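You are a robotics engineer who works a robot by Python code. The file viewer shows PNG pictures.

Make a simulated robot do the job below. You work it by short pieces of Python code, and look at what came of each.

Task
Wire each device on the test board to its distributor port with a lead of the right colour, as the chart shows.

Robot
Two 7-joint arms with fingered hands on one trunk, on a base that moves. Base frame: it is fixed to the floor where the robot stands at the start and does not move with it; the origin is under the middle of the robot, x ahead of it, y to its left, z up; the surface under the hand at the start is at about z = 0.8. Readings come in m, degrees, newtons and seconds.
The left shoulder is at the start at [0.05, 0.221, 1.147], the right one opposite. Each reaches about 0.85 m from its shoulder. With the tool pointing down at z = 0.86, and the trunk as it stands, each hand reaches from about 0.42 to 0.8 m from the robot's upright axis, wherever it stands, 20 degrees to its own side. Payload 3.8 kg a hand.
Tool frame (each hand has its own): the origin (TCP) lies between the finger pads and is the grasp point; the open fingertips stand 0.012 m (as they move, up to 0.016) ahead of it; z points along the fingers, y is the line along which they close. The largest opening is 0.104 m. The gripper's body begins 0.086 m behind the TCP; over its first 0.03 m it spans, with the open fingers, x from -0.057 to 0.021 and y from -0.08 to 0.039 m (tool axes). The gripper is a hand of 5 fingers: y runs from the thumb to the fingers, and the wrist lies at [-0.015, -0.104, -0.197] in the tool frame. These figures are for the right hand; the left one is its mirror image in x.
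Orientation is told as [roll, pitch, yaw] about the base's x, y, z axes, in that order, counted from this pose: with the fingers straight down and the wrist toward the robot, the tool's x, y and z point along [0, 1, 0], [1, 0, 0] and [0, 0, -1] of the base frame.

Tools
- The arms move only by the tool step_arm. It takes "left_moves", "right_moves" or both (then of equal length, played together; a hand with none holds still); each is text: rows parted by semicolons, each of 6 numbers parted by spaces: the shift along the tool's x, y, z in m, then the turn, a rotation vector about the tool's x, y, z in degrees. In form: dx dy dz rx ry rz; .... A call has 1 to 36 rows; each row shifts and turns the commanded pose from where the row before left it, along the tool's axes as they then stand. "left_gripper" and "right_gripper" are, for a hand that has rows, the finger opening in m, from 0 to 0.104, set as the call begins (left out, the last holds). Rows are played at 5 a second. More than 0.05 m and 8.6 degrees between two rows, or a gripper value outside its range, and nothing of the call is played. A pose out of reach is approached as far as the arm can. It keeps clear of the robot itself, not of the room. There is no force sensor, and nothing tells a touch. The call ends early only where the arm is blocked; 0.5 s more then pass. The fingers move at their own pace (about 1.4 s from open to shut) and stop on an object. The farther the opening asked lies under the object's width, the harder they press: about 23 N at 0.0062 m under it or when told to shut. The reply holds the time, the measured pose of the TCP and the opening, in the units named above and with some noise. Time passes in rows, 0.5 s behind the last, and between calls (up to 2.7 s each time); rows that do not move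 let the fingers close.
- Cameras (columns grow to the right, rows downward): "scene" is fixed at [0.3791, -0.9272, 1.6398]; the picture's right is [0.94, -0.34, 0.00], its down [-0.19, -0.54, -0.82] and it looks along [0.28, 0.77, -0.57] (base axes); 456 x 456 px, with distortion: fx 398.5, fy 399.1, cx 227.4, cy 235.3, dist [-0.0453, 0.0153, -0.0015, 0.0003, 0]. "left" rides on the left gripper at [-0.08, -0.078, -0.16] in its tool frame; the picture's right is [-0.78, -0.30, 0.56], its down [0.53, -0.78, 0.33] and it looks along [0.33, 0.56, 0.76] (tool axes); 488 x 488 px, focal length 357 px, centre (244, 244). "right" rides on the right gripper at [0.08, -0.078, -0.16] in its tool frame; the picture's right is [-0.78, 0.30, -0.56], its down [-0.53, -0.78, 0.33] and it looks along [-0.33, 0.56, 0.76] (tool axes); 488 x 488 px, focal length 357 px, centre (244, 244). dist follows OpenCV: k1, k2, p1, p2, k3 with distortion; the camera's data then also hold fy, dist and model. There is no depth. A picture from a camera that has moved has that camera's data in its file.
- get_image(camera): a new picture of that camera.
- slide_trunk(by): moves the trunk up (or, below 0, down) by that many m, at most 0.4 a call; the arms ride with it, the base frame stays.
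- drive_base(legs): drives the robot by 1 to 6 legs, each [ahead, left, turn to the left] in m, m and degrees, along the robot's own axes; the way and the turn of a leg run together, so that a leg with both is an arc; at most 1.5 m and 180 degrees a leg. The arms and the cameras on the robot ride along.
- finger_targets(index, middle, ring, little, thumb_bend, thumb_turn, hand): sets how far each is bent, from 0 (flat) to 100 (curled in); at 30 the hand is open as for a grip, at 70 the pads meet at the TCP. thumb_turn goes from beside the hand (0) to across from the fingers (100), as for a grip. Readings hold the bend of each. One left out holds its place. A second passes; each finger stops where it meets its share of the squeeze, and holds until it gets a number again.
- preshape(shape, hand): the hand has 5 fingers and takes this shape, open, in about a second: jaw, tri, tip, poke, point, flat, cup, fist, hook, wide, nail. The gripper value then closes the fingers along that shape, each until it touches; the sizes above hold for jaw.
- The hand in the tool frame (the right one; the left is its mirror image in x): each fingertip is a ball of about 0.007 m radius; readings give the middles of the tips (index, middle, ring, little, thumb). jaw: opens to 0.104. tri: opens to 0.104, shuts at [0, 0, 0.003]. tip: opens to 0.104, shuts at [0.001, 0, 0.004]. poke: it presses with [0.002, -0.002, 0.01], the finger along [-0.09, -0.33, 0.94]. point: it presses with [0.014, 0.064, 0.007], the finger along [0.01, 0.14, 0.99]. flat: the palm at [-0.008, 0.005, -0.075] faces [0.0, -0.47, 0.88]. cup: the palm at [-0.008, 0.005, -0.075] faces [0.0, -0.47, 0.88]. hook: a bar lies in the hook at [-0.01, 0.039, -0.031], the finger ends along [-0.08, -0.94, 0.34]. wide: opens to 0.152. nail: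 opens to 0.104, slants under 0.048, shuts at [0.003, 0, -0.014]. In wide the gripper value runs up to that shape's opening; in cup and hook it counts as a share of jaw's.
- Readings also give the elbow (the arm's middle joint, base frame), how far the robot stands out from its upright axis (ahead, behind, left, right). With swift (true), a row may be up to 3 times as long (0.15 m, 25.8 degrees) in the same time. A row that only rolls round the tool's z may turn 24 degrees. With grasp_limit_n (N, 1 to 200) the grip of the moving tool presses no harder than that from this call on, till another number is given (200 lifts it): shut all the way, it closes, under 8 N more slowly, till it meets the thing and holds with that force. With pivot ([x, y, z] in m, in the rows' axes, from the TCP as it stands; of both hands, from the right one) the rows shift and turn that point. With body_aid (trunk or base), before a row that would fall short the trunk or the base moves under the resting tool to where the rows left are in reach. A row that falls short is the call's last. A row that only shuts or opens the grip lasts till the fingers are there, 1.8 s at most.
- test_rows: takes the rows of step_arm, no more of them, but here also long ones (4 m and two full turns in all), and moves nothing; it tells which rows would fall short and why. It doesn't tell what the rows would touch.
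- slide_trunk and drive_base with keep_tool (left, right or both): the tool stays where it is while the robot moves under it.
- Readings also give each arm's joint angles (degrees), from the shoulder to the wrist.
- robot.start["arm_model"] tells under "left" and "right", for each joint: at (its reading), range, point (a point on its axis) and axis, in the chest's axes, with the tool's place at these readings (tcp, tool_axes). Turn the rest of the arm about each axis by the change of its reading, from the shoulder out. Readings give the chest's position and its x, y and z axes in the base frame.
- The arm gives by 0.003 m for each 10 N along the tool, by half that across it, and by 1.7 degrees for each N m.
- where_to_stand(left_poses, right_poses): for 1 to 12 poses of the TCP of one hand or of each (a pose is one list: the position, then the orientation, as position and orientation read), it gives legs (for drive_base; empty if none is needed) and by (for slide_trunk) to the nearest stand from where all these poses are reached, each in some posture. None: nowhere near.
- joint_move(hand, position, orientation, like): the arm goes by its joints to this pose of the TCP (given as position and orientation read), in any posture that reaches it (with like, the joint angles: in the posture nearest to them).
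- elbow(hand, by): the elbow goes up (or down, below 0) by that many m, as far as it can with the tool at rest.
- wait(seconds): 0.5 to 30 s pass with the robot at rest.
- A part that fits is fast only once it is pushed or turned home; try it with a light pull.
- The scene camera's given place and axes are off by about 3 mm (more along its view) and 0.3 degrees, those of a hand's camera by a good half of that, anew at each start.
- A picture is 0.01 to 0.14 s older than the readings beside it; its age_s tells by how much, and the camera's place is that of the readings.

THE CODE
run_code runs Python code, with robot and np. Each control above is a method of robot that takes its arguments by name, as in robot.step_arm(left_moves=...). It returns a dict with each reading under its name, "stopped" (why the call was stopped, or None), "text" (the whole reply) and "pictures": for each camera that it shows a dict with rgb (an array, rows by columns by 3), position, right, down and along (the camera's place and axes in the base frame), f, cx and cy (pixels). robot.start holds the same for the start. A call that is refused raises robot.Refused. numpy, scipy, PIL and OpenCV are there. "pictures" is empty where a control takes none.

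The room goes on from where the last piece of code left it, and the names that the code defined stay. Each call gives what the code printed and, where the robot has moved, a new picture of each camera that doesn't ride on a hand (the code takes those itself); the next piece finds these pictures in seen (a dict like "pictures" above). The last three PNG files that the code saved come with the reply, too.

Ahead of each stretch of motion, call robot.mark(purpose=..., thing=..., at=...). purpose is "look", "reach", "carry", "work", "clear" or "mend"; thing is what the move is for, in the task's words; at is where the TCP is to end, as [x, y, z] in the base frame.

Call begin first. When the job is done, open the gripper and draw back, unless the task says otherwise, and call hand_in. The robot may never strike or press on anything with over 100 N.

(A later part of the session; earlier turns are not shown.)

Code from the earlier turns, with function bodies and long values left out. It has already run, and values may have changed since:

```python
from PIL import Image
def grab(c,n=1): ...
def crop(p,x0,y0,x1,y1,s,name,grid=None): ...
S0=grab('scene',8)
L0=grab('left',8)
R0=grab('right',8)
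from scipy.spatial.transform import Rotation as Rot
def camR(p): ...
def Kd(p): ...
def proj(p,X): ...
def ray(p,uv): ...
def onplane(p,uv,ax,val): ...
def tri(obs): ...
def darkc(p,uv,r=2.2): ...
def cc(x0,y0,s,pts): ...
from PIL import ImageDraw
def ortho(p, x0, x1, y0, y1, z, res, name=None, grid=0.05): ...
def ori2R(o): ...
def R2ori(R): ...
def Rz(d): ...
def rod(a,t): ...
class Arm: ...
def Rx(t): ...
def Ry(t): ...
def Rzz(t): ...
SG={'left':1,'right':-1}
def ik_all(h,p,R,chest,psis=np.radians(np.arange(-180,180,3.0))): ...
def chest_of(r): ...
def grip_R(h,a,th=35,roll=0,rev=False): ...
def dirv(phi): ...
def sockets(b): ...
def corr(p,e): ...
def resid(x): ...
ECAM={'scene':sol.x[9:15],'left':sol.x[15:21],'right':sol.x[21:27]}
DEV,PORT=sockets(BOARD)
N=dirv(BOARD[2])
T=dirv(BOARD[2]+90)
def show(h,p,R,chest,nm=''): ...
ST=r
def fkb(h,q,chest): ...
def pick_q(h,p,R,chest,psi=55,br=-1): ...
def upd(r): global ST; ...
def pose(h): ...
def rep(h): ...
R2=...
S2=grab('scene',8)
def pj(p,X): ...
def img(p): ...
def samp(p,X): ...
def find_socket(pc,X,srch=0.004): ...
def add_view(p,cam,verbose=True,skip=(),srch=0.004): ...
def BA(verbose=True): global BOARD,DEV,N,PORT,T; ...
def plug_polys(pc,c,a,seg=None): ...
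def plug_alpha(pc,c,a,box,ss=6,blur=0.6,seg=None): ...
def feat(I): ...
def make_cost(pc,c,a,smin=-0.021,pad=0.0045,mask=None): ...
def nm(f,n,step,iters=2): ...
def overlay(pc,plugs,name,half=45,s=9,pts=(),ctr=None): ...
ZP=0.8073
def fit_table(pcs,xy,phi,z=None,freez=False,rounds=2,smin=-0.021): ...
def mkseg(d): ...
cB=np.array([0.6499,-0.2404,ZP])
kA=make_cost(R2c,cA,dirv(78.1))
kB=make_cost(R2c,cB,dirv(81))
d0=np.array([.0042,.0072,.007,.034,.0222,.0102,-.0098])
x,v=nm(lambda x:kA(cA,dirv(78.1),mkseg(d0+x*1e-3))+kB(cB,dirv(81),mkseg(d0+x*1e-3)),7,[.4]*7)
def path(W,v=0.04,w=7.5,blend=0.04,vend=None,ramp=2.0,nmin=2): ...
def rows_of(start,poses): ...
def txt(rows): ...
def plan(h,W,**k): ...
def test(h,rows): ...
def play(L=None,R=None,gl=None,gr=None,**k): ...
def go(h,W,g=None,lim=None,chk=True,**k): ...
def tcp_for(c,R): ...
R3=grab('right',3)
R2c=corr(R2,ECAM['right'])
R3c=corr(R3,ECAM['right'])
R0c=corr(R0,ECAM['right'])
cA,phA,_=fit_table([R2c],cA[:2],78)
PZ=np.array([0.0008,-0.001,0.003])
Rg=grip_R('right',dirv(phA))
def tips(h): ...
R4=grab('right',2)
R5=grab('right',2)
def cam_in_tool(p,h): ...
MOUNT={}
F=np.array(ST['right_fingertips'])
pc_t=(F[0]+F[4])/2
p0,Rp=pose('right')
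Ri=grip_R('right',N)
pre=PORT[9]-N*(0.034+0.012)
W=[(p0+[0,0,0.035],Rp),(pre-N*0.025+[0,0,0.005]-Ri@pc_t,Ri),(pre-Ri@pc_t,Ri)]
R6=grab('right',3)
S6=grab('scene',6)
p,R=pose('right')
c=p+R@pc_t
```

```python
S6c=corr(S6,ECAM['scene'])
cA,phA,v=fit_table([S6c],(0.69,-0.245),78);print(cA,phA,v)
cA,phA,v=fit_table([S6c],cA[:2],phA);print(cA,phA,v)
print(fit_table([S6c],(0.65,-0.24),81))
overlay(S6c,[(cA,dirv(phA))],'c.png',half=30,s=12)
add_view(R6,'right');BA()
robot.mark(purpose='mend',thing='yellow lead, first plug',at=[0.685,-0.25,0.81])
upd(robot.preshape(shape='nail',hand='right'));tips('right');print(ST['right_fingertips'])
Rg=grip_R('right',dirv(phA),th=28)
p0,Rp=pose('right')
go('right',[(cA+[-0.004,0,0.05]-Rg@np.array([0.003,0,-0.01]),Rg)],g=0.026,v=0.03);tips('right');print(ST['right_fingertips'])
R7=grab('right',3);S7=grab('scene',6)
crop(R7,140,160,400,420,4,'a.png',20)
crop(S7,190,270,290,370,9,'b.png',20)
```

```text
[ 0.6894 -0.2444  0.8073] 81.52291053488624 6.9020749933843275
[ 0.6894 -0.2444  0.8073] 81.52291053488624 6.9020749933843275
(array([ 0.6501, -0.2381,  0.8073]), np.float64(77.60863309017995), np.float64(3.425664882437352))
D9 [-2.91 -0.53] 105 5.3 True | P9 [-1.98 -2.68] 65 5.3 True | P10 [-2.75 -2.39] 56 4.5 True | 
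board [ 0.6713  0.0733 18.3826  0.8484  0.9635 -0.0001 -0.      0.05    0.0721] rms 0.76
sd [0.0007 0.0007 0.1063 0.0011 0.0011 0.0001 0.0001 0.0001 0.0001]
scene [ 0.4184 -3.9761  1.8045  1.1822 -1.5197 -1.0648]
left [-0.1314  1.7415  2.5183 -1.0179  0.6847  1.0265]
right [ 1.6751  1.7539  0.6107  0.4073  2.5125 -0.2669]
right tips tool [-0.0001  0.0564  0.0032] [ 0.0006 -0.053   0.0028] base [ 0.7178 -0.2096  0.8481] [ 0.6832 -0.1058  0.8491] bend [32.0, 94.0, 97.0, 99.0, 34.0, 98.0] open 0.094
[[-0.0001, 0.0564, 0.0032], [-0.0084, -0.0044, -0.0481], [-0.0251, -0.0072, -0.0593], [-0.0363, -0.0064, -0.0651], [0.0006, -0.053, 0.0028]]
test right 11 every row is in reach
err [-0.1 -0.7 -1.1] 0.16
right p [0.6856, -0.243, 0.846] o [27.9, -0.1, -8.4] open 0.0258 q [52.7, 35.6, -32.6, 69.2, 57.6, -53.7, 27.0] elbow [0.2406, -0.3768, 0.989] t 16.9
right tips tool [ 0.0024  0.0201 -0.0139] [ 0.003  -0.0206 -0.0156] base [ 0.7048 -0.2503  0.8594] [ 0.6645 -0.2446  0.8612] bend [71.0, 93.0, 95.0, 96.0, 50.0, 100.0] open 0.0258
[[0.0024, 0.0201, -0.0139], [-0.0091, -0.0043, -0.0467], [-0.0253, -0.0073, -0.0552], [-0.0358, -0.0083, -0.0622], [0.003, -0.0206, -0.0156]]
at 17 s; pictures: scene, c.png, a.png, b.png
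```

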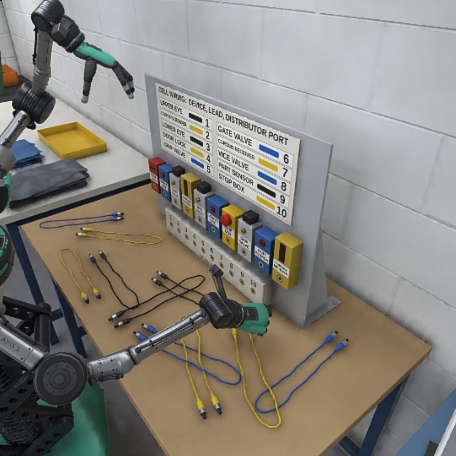

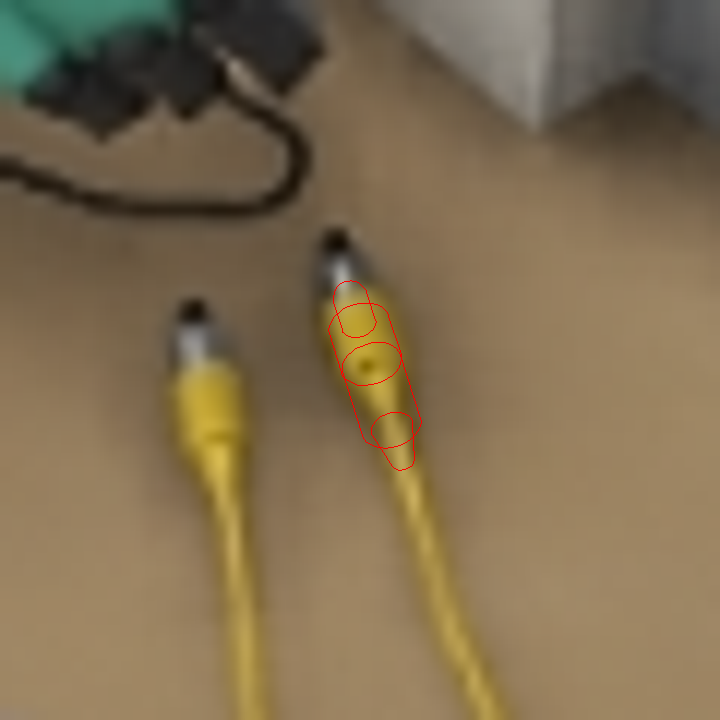

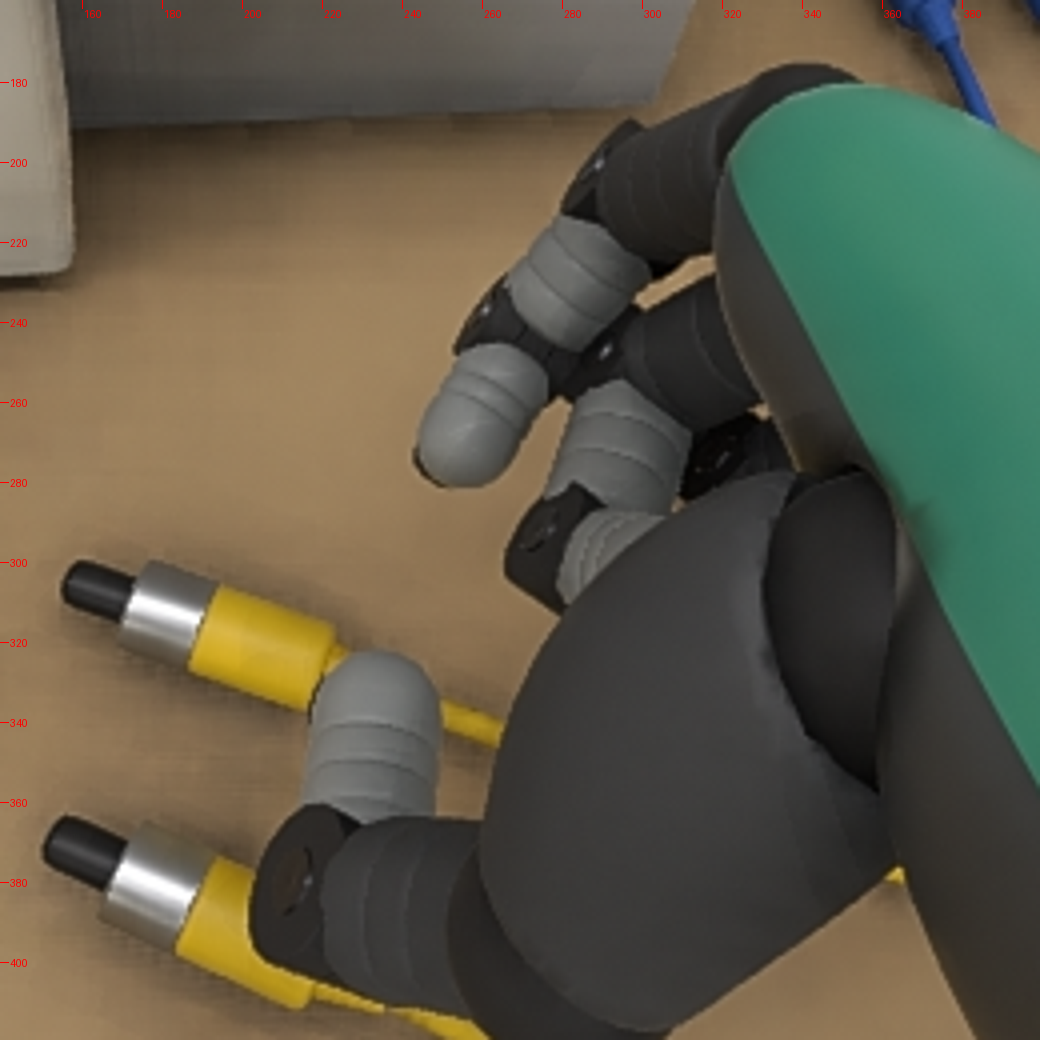

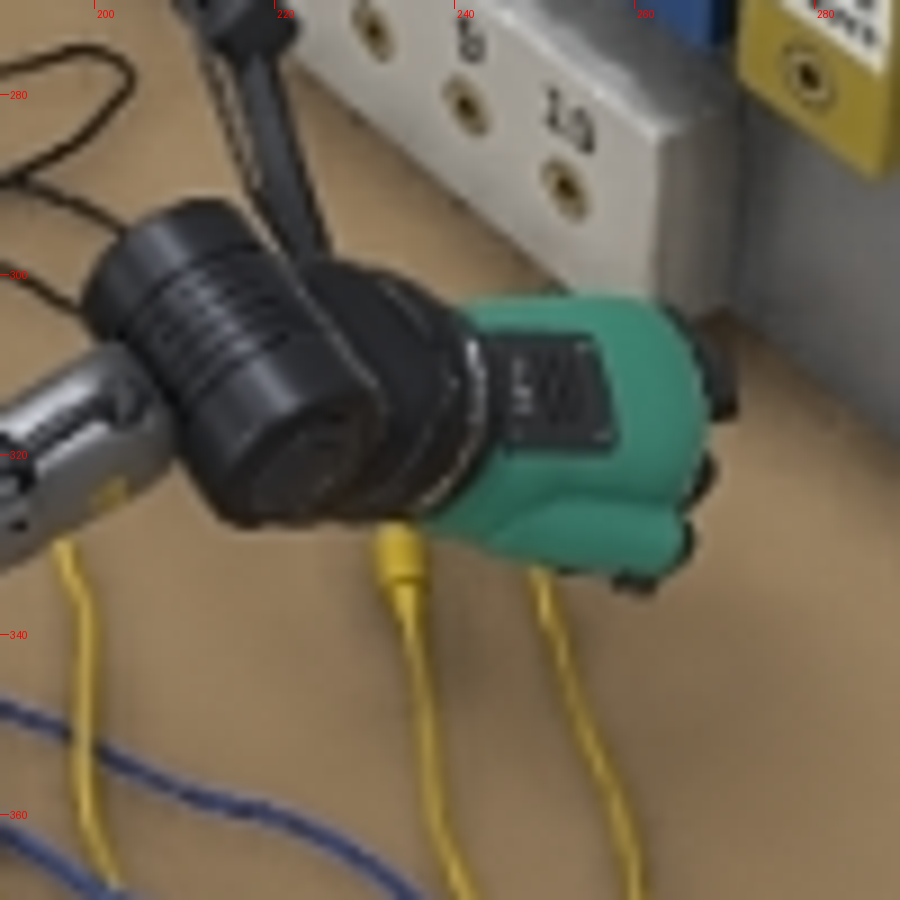

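```python
def in_tool_plane(pc,h,uv,ax,val,tp=None):
    t,R=tp or pose(h);o=R.T@(pc['position']-t);v=R.T@ray(pc,uv)[0];return o+v*(val-o[ax])/v[ax]
R7c=corr(R7,ECAM['right'])
for nm_,px,xt in [('idx tip',(467,437),0.0024),('idx DIP',(482,316),0.010),('idx PIP',(598,168),0.011),('idx nail',(425,478),0.004),('th tip',(378,712),0.003),('th IP',(298,878),0.012),('th nail',(315,695),0.008),('mid PIP',(604,350),-0.003),('mid DIP',(540,532),-0.002),('ring PIP',(712,460),-0.02)]:
    print(nm_,in_tool_plane(R7c,'right',cc(140,160,4,[px])[0],0,xt))
F=np.array(ST['right_fingertips']);p,R=pose('right');print(pj(R7c,p+F[[0,4]]@R.T),cc(140,160,4,[(467,437),(378,712)]))
print(cam_in_tool(R7,'right'))
for px in [(262,650),(262,915)]:
    print(onplane(R7c,cc(140,160,4,[px])[0],2,ZP))
cA,phA,v=fit_table([R7c],onplane(R7c,cc(140,160,4,[(262,650)])[0],2,ZP)[0][:2],80,smin=-0.005);print(cA,phA,v)
print(fit_table([R7c,corr(S6,ECAM['scene'])],cA[:2],phA,freez=True,smin=-0.005))
R2c=corr(R2,ECAM['right']);R3c=corr(R3,ECAM['right']);R0c=corr(R0,ECAM['right']);R4c=corr(R4,ECAM['right'])
print(fit_table([R2c,R3c,R0c],cB[:2],81,freez=True));print(fit_table([R2c,R4c],(0.6844,-0.2504),78,freez=True,smin=-0.005))
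# table height from the distributor's foot edge
overlay(R7c,[(cA,dirv(phA))],'a.png',half=70,s=6);
crop(R3,0,150,200,300,5,'b.png',20)
crop(R6,60,240,230,488,4,'c.png',20);
```

```text
idx tip [ 0.0024  0.0207 -0.0134]
idx DIP [ 0.01    0.0331 -0.0209]
idx PIP [ 0.011   0.0485 -0.0404]
idx nail [ 0.004   0.0145 -0.0087]
th tip [ 0.003  -0.0199 -0.0157]
th IP [ 0.012  -0.0439 -0.0281]
th nail [ 0.008  -0.0191 -0.0083]
mid PIP [-0.003   0.0317 -0.0317]
mid DIP [-0.002   0.0036 -0.0308]
ring PIP [-0.02    0.0231 -0.0367]
[[256.4993 269.3734]
 [233.4791 338.8241]] [array([256.25, 268.75]), array([234. , 337.5])]
(array([ 0.081 , -0.0764, -0.1607]), array([[-0.7769,  0.2968, -0.5553],
       [-0.5342, -0.7775,  0.3318],
       [-0.3332,  0.5544,  0.7626]]))
[[ 0.6901 -0.2273  0.8073]]
[[ 0.6514 -0.2359  0.8073]]
[ 0.6902 -0.2281  0.8073] 81.41684276698494 4.627756748915707
(array([ 0.6905, -0.2281,  0.8066]), np.float64(81.56693136456217), np.float64(6.629427081318501))
(array([ 0.6499, -0.2395,  0.8049]), np.float64(81.12533981209133), np.float64(17.28311103946013))
(array([ 0.6825, -0.2509,  0.8079]), np.float64(78.0076668522524), np.float64(9.0947817728233))
at 17 s; pictures: a.png, b.png, c.png
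```

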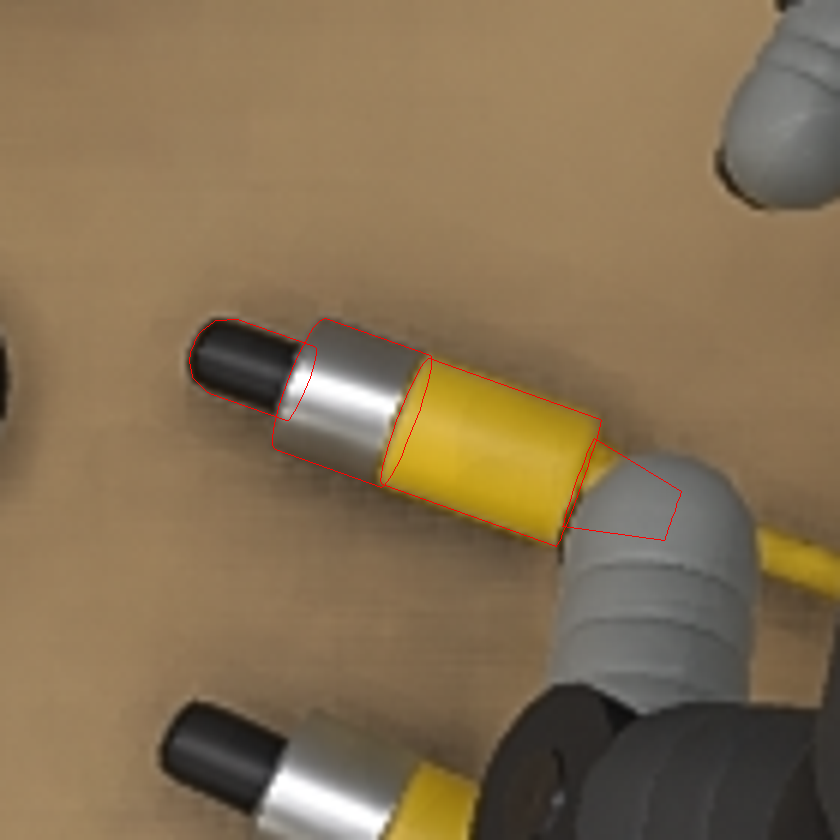

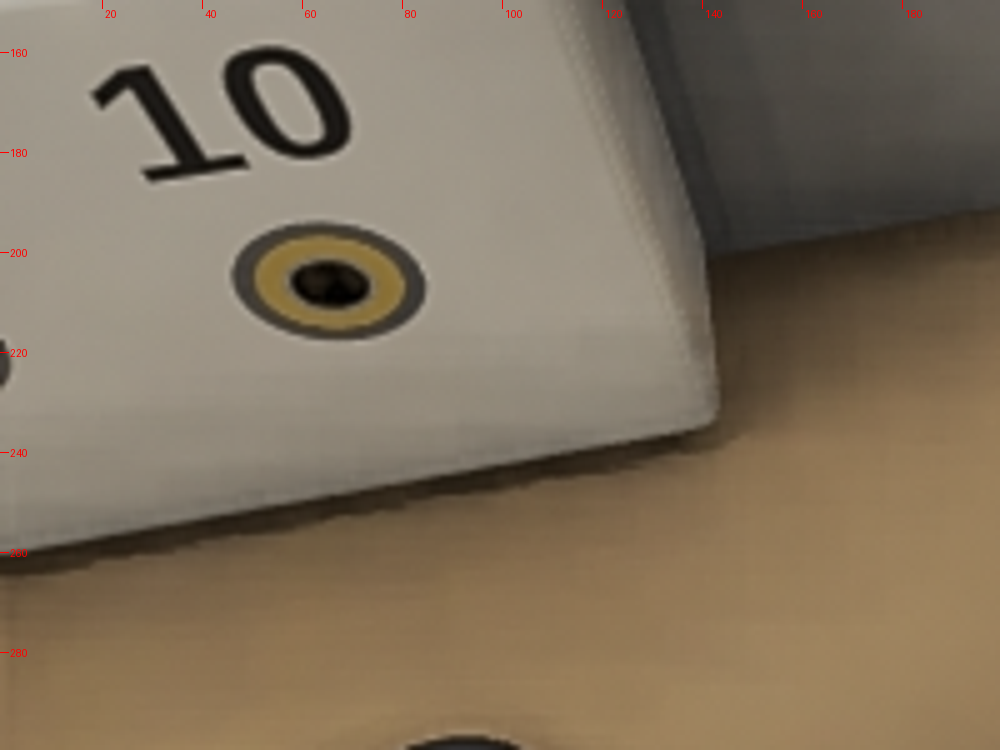

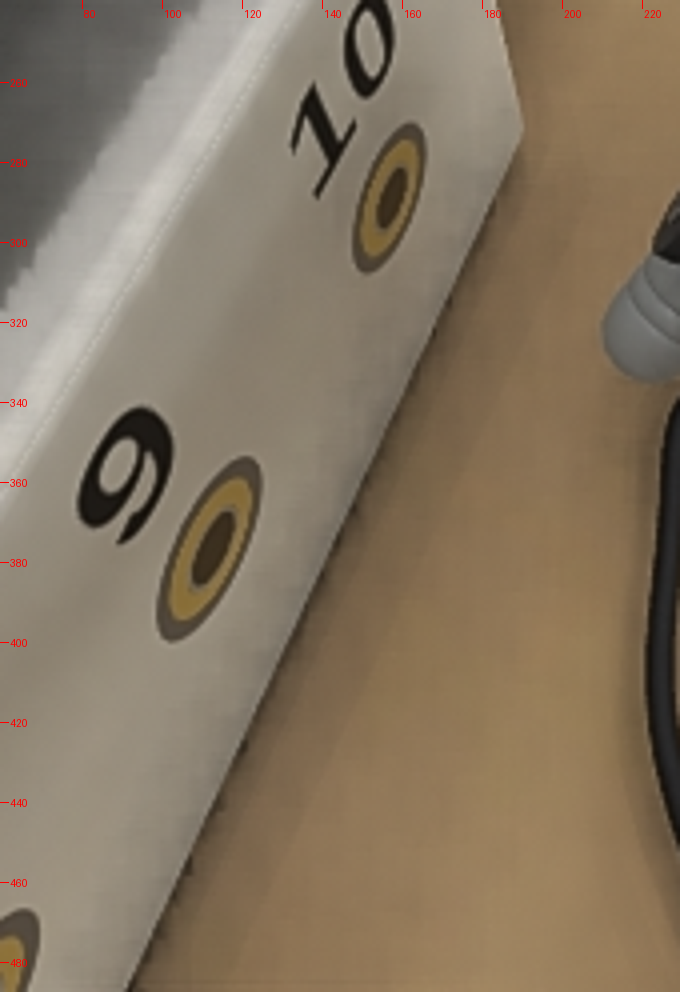

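```python
cB,phB,v=fit_table([R7c],(0.6514,-0.2359),80,smin=0.008);print(cB,phB,v)
cB,phB,v=fit_table([R7c,corr(S6,ECAM['scene'])],cB[:2],phB,smin=0.004);print(cB,phB,v)
def cmd_off(h):
    """commanded minus measured position, from test_rows' fingertip output"""
    p,R=pose(h);F=np.array(ST[h+'_fingertips']);o=[]
    rng=np.random.default_rng(0)
    for i in range(6):
        d=rng.uniform(-.001,.001,3);r=robot.test_rows(**{h+'_moves':txt([np.r_[d,0,0,0]])})
        G=np.array([v for k,v in r.items() if 'fingertips' in k][0]);o.append((G-(p+(F+d)@R.T)).mean(0))
    return np.mean(o,0)
print('cmd-meas',cmd_off('right')*1e3)
overlay(R7c,[(cB,dirv(phB))],'c.png',half=50,s=8);
```

```text
[ 0.6487 -0.2366  0.8073] 76.73286263227234 4.8451180973828505
[ 0.6487 -0.2366  0.8073] 76.71797483102645 7.770123307701393
cmd-meas [-0.9062  0.8124  1.2822]
at 17 s; pictures: scene, c.png
```

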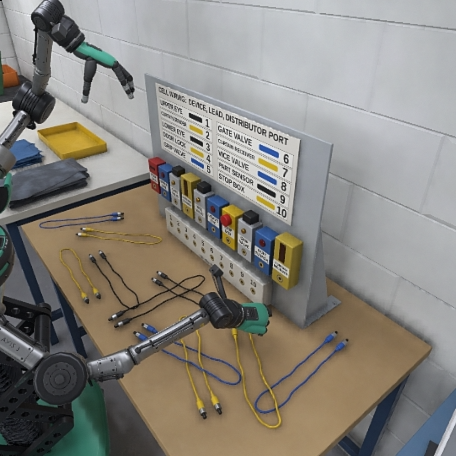

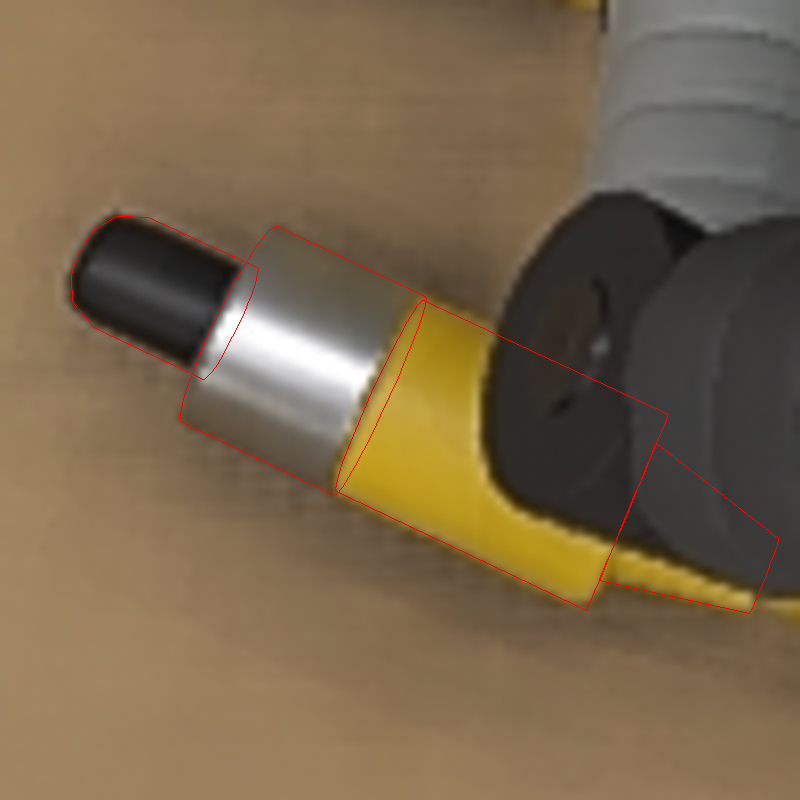

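```python
CMD={}
def sync(h):
    p,R=pose(h);CMD[h]=(p+cmd_off(h),R)
sync('right');CMD['right']=(CMD['right'][0],Rg)
def plan(h,W,**k):
    s=CMD[h];return rows_of(s,path([s]+list(W),**k))
def integ(s,rows):
    p,R=s
    for r in rows: p=p+R@r[:3];R=R@Rot.from_rotvec(np.radians(r[3:])).as_matrix()
    return p,R
def play(L=None,R=None,gl=None,gr=None,**k):
    n=max(len(L or []),len(R or []));z=[np.zeros(6)]
    for i in range(0,n,36):
        a=dict(k);rr={}
        if L: rr['left']=(L+z*(n-len(L)))[i:i+36]
        if R: rr['right']=(R+z*(n-len(R)))[i:i+36]
        for h in rr:a[h+'_moves']=txt(rr[h])
        if gl is not None and i==0:a['left_gripper']=gl
        if gr is not None and i==0:a['right_gripper']=gr
        r=upd(robot.step_arm(**a))
        for h in rr: CMD[h]=integ(CMD[h],rr[h])
        if r.get('stopped'):
            print(r['text'][:400])
            for h in rr: sync(h)
            break
    return r
def grip(h,g,lim=None):
    kw={} if lim is None else {'grasp_limit_n':lim}
    return play(L=[np.zeros(6)],gl=g,**kw) if h=='left' else play(R=[np.zeros(6)],gr=g,**kw)
PN=np.array([0.003,-0.0003,-0.0145])
Rg=grip_R('right',dirv(phB),th=28);c=np.r_[cB[:2],0.8095]
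robot.mark(purpose='reach',thing='yellow lead, first plug',at=(c-Rg@PN).tolist())
go('right',[(c+[0,0,0.025]-Rg@PN,Rg),(c-Rg@PN,Rg)],g=0.022,v=0.018,blend=0.015);tips('right')
Ra=grab('right',2);overlay(corr(Ra,ECAM['right']),[(cB,dirv(phB))],'a.png',half=70,s=6);
```

```text
test right 6 every row is in reach
err [ 0.6  0.7 -0.5] 0.21
right p [0.6506, -0.2319, 0.7948] o [28.0, -0.1, -13.1] open 0.0223 q [42.5, 39.0, -34.1, 79.0, 49.1, -47.7, 40.4] elbow [0.2019, -0.3916, 0.9634] t 18.5
right tips tool [ 0.0034  0.0173 -0.0138] [ 0.0023 -0.0185 -0.0147] base [ 0.6666 -0.2392  0.8086] [ 0.6315 -0.2324  0.8088] bend [72.0, 93.0, 95.0, 96.0, 50.0, 100.0] open 0.0223
at 19 s; pictures: scene, a.png
```

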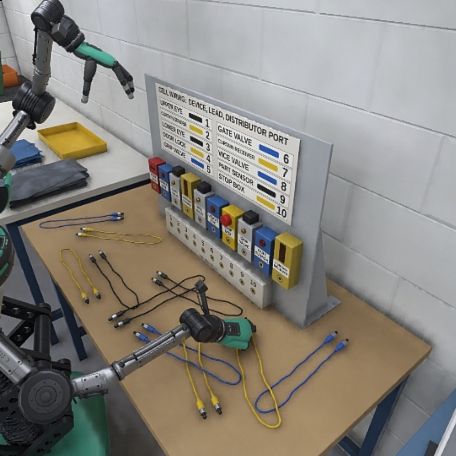

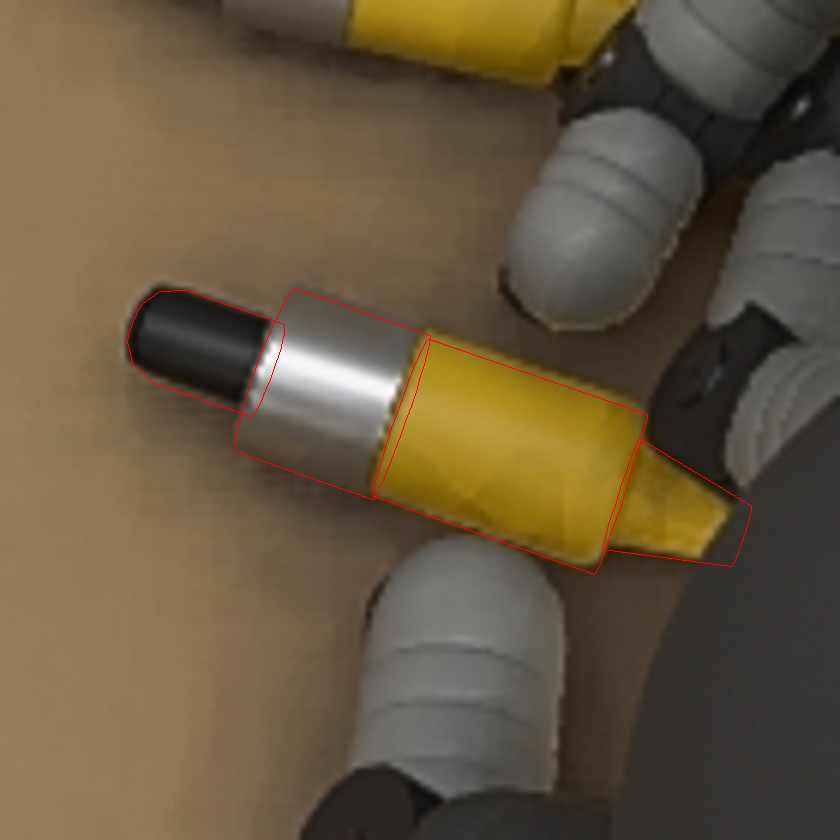

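```python
p,R=CMD['right']
go('right',[(p+[0,0,-0.0025],R)],v=0.004);tips('right')
grip('right',0.0,5);rep('right');tips('right')
Rb=grab('right',1);overlay(corr(Rb,ECAM['right']),[(cB,dirv(phB))],'a.png',half=70,s=6)
robot.mark(purpose='carry',thing='yellow lead to port 10',at=(PORT[9]-N*0.022).tolist())
p,R=CMD['right'];p1,R1_=pose('right');rel=(R1_.T@(cB-p1),R1_.T@dirv(phB))
go('right',[(p+[0,0,0.032],R)],v=0.008,ramp=1);tips('right')
Rc=grab('right',1);p2,R2_=pose('right');overlay(corr(Rc,ECAM['right']),[(p2+R2_@rel[0],R2_@rel[1])],'b.png',half=70,s=6);
```

```text
test right 3 every row is in reach
err [ 1.2 -0.4  1.7] 0.21
right p [0.6512, -0.233, 0.7945] o [28.0, -0.1, -13.1] open 0.0223 q [42.5, 38.8, -34.1, 78.8, 49.1, -47.6, 40.3] elbow [0.2066, -0.3929, 0.9643] t 19.3
right tips tool [ 0.0034  0.0173 -0.0138] [ 0.0023 -0.0185 -0.0147] base [ 0.6672 -0.2403  0.8083] [ 0.6321 -0.2335  0.8085] bend [72.0, 93.0, 95.0, 96.0, 50.0, 100.0] open 0.0223
right p [0.6513, -0.233, 0.7945] o [28.0, -0.1, -13.1] open 0.011 q [42.5, 38.8, -34.1, 78.8, 49.0, -47.6, 40.3] elbow [0.2066, -0.3929, 0.9643] t 20.0
right tips tool [ 0.0046  0.0113 -0.0132] [ 0.0024 -0.015  -0.0148] base [ 0.6618 -0.2376  0.8083] [ 0.6356 -0.2343  0.8087] bend [74.0, 93.0, 95.0, 96.0, 50.0, 100.0] open 0.011
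test right 6 every row is in reach
err [-0.8 -1.3  0.8] 0.21
right p [0.6492, -0.2339, 0.8256] o [28.0, -0.1, -13.1] open 0.0097 q [43.7, 40.4, -33.0, 82.5, 49.4, -51.6, 42.0] elbow [0.2073, -0.3972, 0.9698] t 21.8
right tips tool [ 0.0031  0.0111 -0.0134] [ 0.0032 -0.0136 -0.016 ] base [ 0.6592 -0.2399  0.8389] [ 0.6349 -0.2354  0.8412] bend [74.0, 97.0, 99.0, 100.0, 50.0, 100.0] open 0.0097
at 22 s; pictures: scene, a.png, b.png
```

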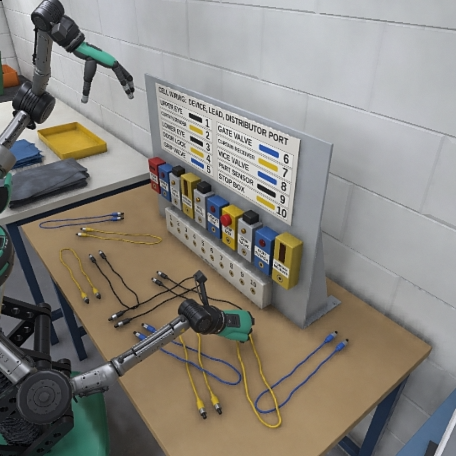

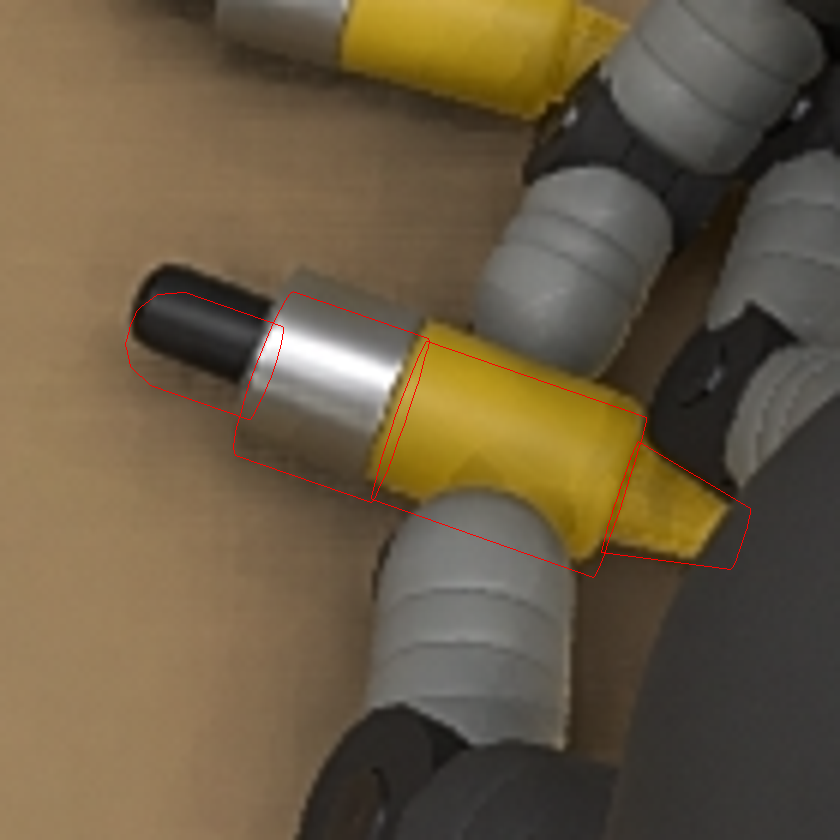

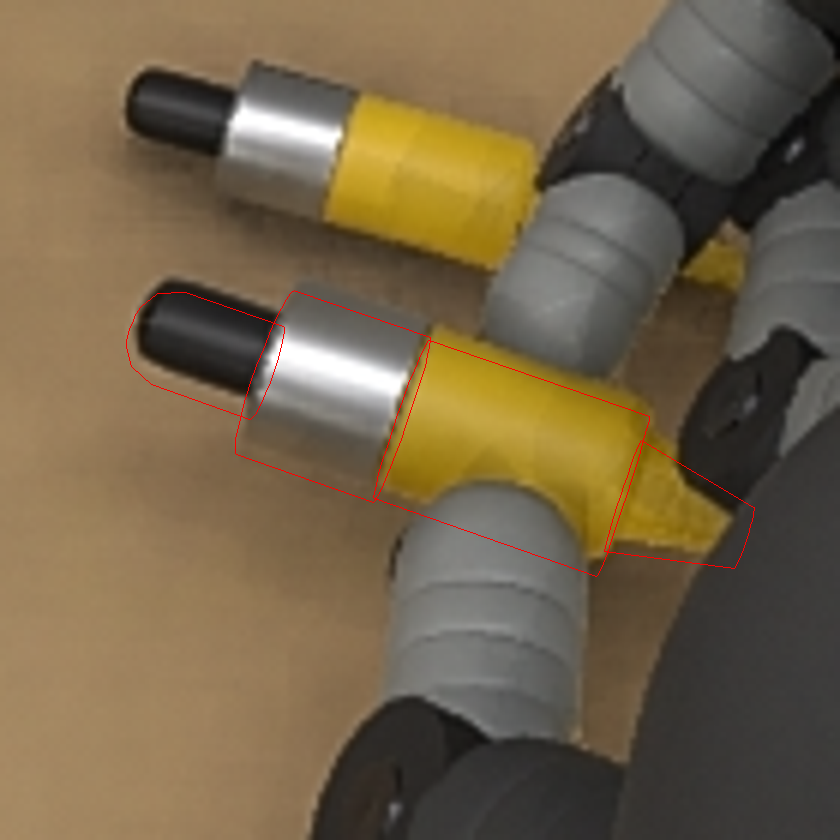

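```python
S8=grab('scene',8)
ims=[]
for S,Rr in ((S2,R2),(S6,R6),(S7,R7),(S8,Rc)):
    Sc=corr(S,ECAM['scene']);uv=pj(Sc,Rr['position'])[0];x0=int(uv[0])-20;y0=int(uv[1])-20;s=12
    im=Image.fromarray(S['rgb']).crop((x0,y0,x0+40,y0+40)).resize((40*s,40*s),Image.BICUBIC).point(lambda v:int(255*(v/255)**0.6));d=ImageDraw.Draw(im)
    Rm=camR(Rr)
    C=np.array([[a,b,c] for a in(-.013,.013) for b in(-.013,.013) for c in(-.024,0)])
    U_=(pj(Sc,Rr['position']+C@Rm)-[x0,y0]+.5)*s
    for i in range(8):
        for j in range(i):
            if (C[i]!=C[j]).sum()==1:d.line([tuple(U_[i]),tuple(U_[j])],fill=(255,0,0) if C[i,2]==0 and C[j,2]==0 else (0,255,0))
    ims.append(np.array(im))
Image.fromarray(np.vstack([np.hstack(ims[:2]),np.hstack(ims[2:])])).save('a.png')
S0c=corr(S0,ECAM['scene']);L0c=corr(L0,ECAM['left']);R0c=corr(R0,ECAM['right'])
def bf(X): return np.array([(X-PORT[9])@N,-(X-PORT.mean(0))@T,X[2]])
X,e=tri([(S0c,cc(130,140,5,[(473,405)])[0]),(L0c,cc(200,30,4,[(948,362)])[0]),(R0c,cc(0,70,4,[(238,337)])[0])]);print('button',bf(X),e)
X,e=tri([(S0c,cc(130,140,5,[(566,455)])[0]),(L0c,cc(200,30,4,[(1078,188)])[0]),(R0c,cc(0,70,4,[(458,398)])[0])]);print('led',bf(X),e)
X,e=tri([(S0c,cc(130,140,5,[(513,390)])[0]),(L0c,cc(200,30,4,[(967,243)])[0]),(R0c,cc(0,70,4,[(350,310)])[0])]);print('stop top corner',bf(X),e)
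```

```text
button [-0.0115  0.1079  1.0366] [array([ 0.23, -0.36]), array([-0.44,  0.44]), array([0.28, 1.  ])]
led [-0.0039  0.1797  1.0369] [array([ 0.15, -0.12]), array([-0.03,  0.02]), array([-0.2 ,  0.27])]
stop top corner [-0.0018  0.1358  1.059 ] [array([ 1.23, -1.08]), array([1.15, 1.17]), array([-1.  ,  1.34])]
at 22 s; pictures: a.png
```

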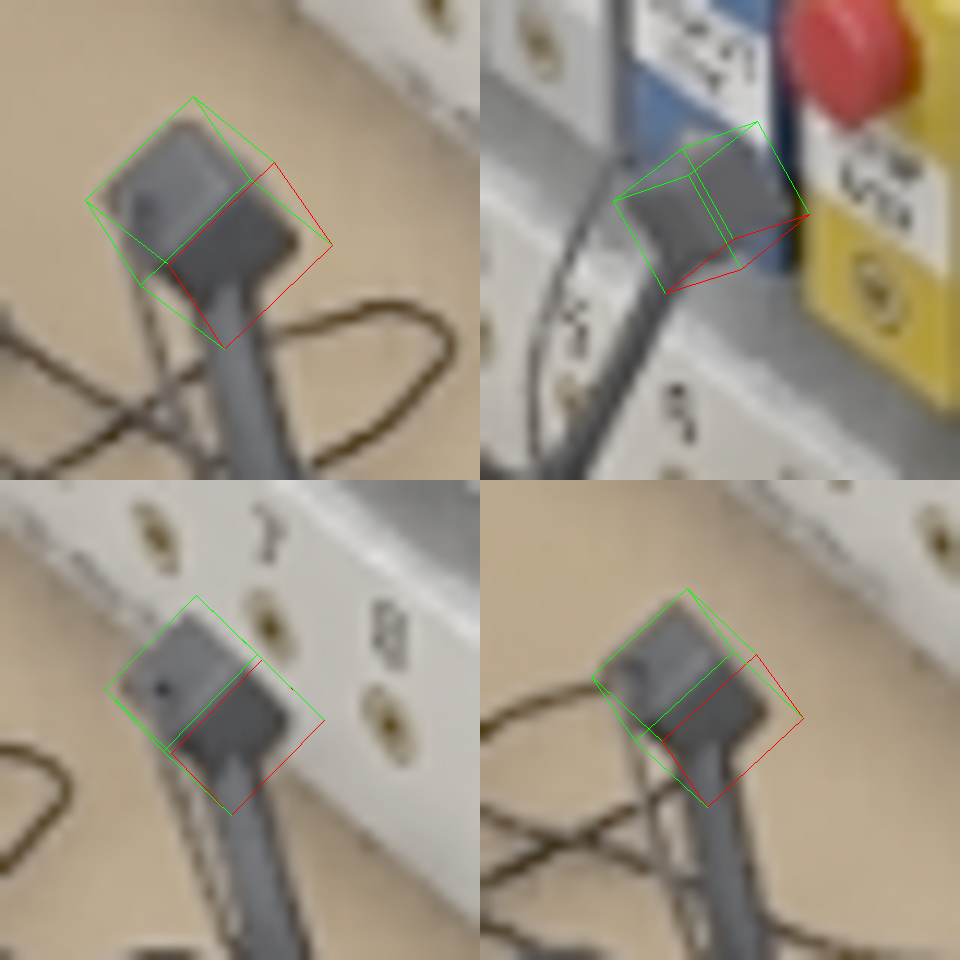

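```python
def a_tool(h,th,yaw=0):
    t=np.radians(th);y=np.radians(yaw);return np.array([-SG[h]*np.cos(t)*np.cos(y),np.sin(y),np.sin(t)*np.cos(y)])
def tipmid(h):
    F=np.array(ST[h+'_fingertips']);return (F[0]+F[4])/2+np.array([0,0.0005,0])
def fit_hand(h,pcs,th0,smin=0.004,c0=None,yaw0=0,wpri=0.02,mask=None,verbose=True):
    """plug pose in the tool frame. params: along, lateral, up offsets (mm), pitch, yaw"""
    p,R=pose(h);m=tipmid(h);a0=a_tool(h,th0);u0=np.array([-SG[h]*np.sin(np.radians(th0)),0,-np.cos(np.radians(th0))])
    def mk(x): return m+(a0*x[0]+np.array([0,1,0])*x[1]+u0*x[2])*1e-3,a_tool(h,th0+x[3],x[4])
    x=np.zeros(5) if c0 is None else np.array(c0,float)
    for rd in range(2):
        c,a=mk(x);cs=[make_cost(pc,p+R@c,R@a,smin,pad=0.004) for pc in pcs]
        def f(d):
            c,a=mk(x+d);y=x+d
            return sum(k(p+R@c,R@a) for k in cs)+wpri*((y[1]/0.7)**2+(y[2]/1.0)**2+(y[3]/6)**2+(y[4]/4)**2)
        d,v=nm(f,5,[1,1,1,4,3]);x=x+d
    c,a=mk(x)
    if verbose: print('in hand: along,lat,up,pitch,yaw',np.round(x,2),'cost',round(v,2),'nose tool',c+a*0.034)
    return c,a,x
Ri=grip_R('right',N,th=28);m=tipmid('right')
pre=PORT[9]-N*(0.034+0.012)
go('right',[(pre-N*0.022+[0,0,0.002]-Ri@m,Ri),(pre-Ri@m,Ri)],v=0.025,w=6,blend=0.03);tips('right')
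R9=grab('right',3);S9=grab('scene',8)
R9c=corr(R9,ECAM['right']);S9c=corr(S9,ECAM['scene'])
c,a,x=fit_hand('right',[R9c],28);p,R=pose('right')
overlay(R9c,[(p+R@c,R@a)],'b.png',half=75,s=6,pts=[PORT[9]])
overlay(S9c,[(p+R@c,R@a)],'c.png',half=25,s=16,pts=[PORT[9]]);
```

```text
test right 13 every row is in reach
err [-0.4  0.9 -0.9] 0.22
right p [0.7024, -0.1534, 0.8331] o [27.9, 0.2, -71.6] open 0.0091 q [55.2, 7.6, -38.2, 65.0, -9.7, -84.1, 109.9] elbow [0.2808, -0.242, 0.9614] t 24.8
right tips tool [ 0.0031  0.0111 -0.0134] [ 0.0021 -0.0141 -0.0152] base [ 0.7026 -0.1651  0.8464] [ 0.693  -0.1417  0.8476] bend [74.0, 97.0, 99.0, 100.0, 50.0, 100.0] open 0.0091
in hand: along,lat,up,pitch,yaw [ 1.96  0.33 -0.07  0.25 -0.83] cost 7.81 nose tool [ 0.0342 -0.0012  0.0028]
at 25 s; pictures: scene, b.png, c.png
```

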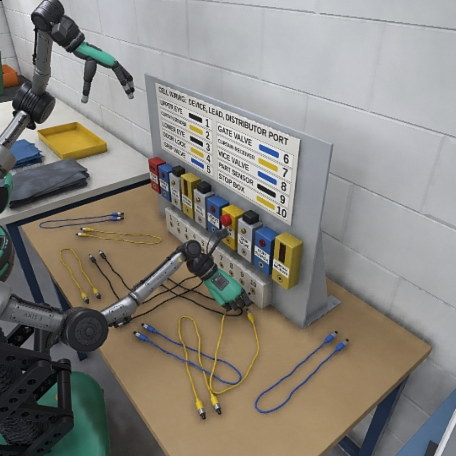

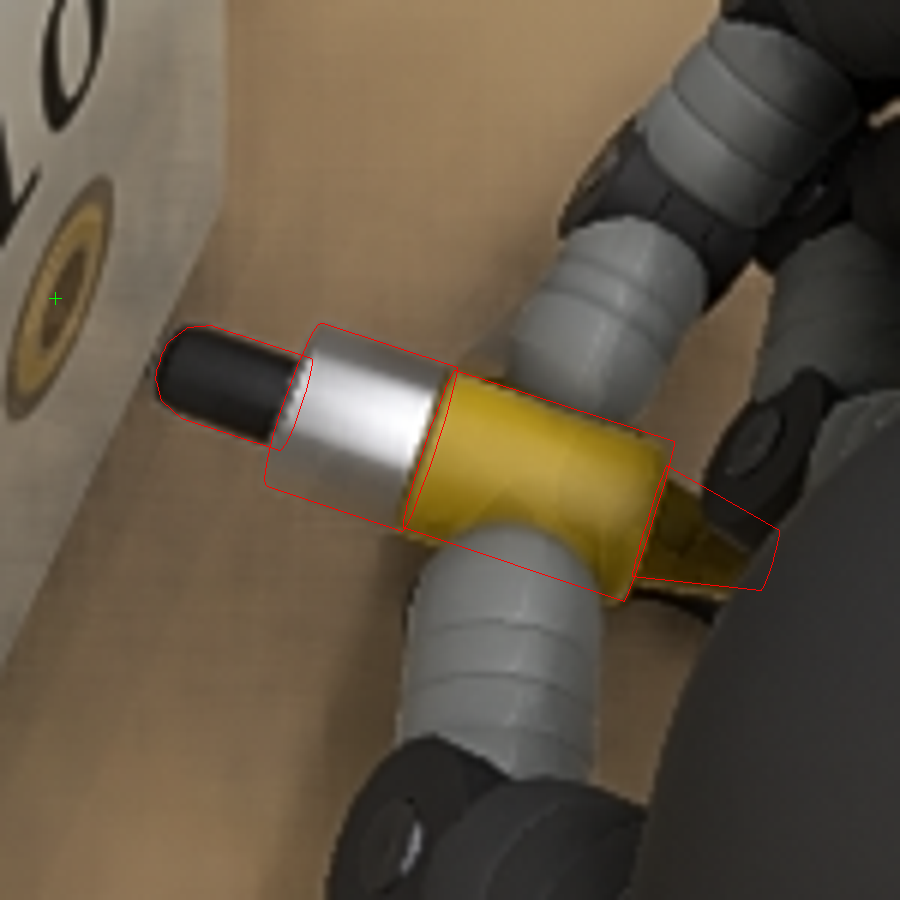

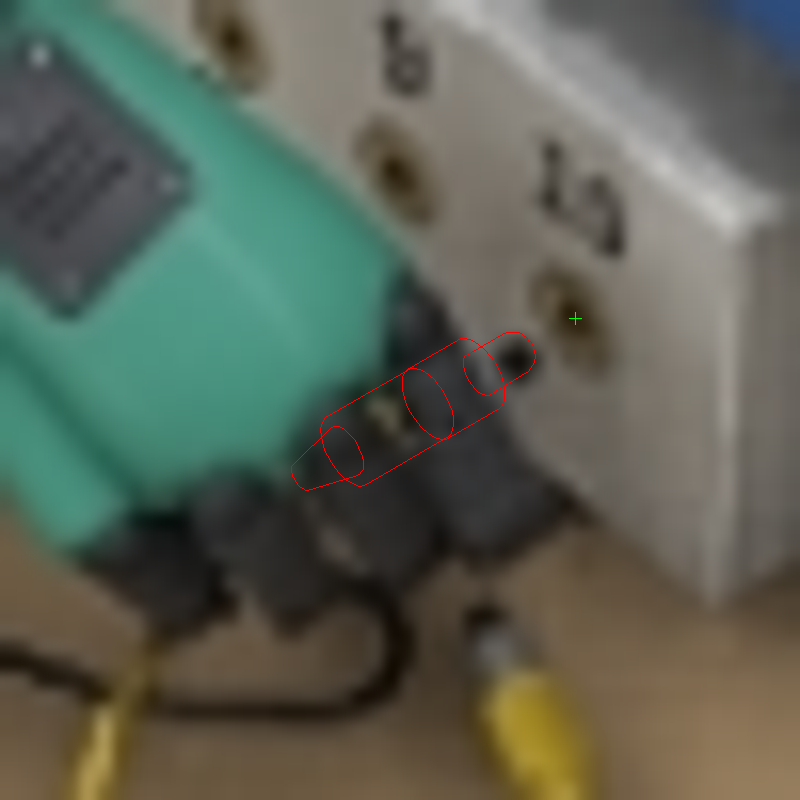

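```python
for i in range(3):
    q=robot.get_image(camera='right')['pictures']['right'];print(q['position'],q['along'],q['age_s'])
print(R9['position']);print(cam_in_tool(R9,'right'))
t,Rf,_=fkb('right',np.array(ST['right_joint angles']),chest_of(ST));p,R=pose('right');print('fk-meas',(t-p)*1e3,np.degrees(Rot.from_matrix(R.T@Rf).as_rotvec()))
print('cam in fk tool',Rf.T@(R9['position']-t))
for nm_,Rr,pp,oo in (('R2',R2,[0.6005,-0.281,0.9295],[35.2,0,-9.8]),('R3',R3,[0.6827,-0.252,0.8444],[34.8,.1,-12.6]),('R4',R4,[0.6857,-0.2537,0.8107],[34.7,0,-12.2]),('R6',R6,[0.6984,-0.1565,0.8512],[35.3,0,-71.4]),('R7',R7,[0.6856,-0.243,0.846],[27.9,-.1,-8.4]),('Ra',Ra,[0.6506,-0.2319,0.7948],[28,-.1,-13.1]),('Rb',Rb,[0.6513,-0.233,0.7945],[28,-.1,-13.1]),('Rc',Rc,[0.6492,-0.2339,0.8256],[28,-.1,-13.1]),('R9',R9,p,R2ori(R)),('R0',R0,robot.start['right_position'],[0,0,0])):
    Rt=ori2R(oo);d=Rt.T@(Rr['position']-np.array(pp));dr=np.degrees(Rot.from_matrix((camR(Rr)@Rt).T@MOUNT['right'][1]).as_rotvec())
    print(nm_,d*1e3,'base',Rt@(d-[0.08,-0.078,-0.16])*1e3,dr)
for k in (8,9): 
    f=find_socket(R9c,PORT[k]);print(k,f['d']*1e3,f['con'],f['asym'],f['uv']-pj(R9c,PORT[k])[0])
crop(R9,0,0,488,488,2,'a.png',40);
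```

```text
[ 0.6759 -0.0825  1.0137] [ 0.2342 -0.5029 -0.832 ] 0.029
[ 0.6759 -0.0825  1.0137] [ 0.2342 -0.5029 -0.832 ] 0.029
[ 0.6759 -0.0825  1.0137] [ 0.2342 -0.5029 -0.832 ] 0.029
[ 0.6759 -0.0825  1.0137]
(array([ 0.0819, -0.0763, -0.1607]), array([[-0.7769,  0.2981, -0.5545],
       [-0.5347, -0.7774,  0.3313],
       [-0.3323,  0.554 ,  0.7633]]))
fk-meas [-0.6475 -0.4985  1.5943] [ 0.0057 -0.0115  0.0607]
cam in fk tool [ 0.0818 -0.0766 -0.1589]
R2 [  81.2103  -77.0723 -158.4636] base [ 1.2332  1.6893 -0.5578] [-0.2482 -0.2352 -0.0288]
R3 [  80.2628  -75.8345 -159.6066] base [ 2.2092 -0.0426 -0.1768] [-0.2272 -0.014  -0.0198]
R4 [  81.3975  -77.2001 -161.9693] base [ 0.7877 -0.1418  2.4146] [-0.0377  0.0615 -0.147 ]
R6 [  82.215   -77.7379 -159.3989] base [2.1261 0.439  0.7894] [-0.1082 -0.105   0.025 ]
R7 [  80.9774  -76.3767 -160.7234] base [1.6807 0.2828 1.0995] [-0.0056  0.0297 -0.0235]
Ra [  80.2547  -75.0753 -160.0933] base [ 2.8893 -0.4865  0.2071] [-0.0816 -0.1237 -0.0024]
Rb [  81.1482  -75.8114 -159.733 ] base [2.3893 0.6135 0.3071] [-0.131  -0.1433 -0.0221]
Rc [  80.2756  -75.797  -159.1776] base [ 2.2893  0.1135 -0.5929] [-0.1707 -0.068   0.1066]
R9 [  81.9398  -76.27   -160.6679] base [ 1.8779 -1.2041  1.4919] [ 0.0509  0.0603 -0.0755]
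R0 [  80.3  -74.8 -159.9] base [ 3.2  0.3 -0.1] [ 0. -0.  0.]
8 [-0.5165 -2.5034] 46.119576 4.670385014675207 [1.6334 0.3025]
9 [-1.237  -2.0913] 36.036705 7.560773920480054 [ 1.2949 -0.0453]
at 25 s; pictures: a.png
```

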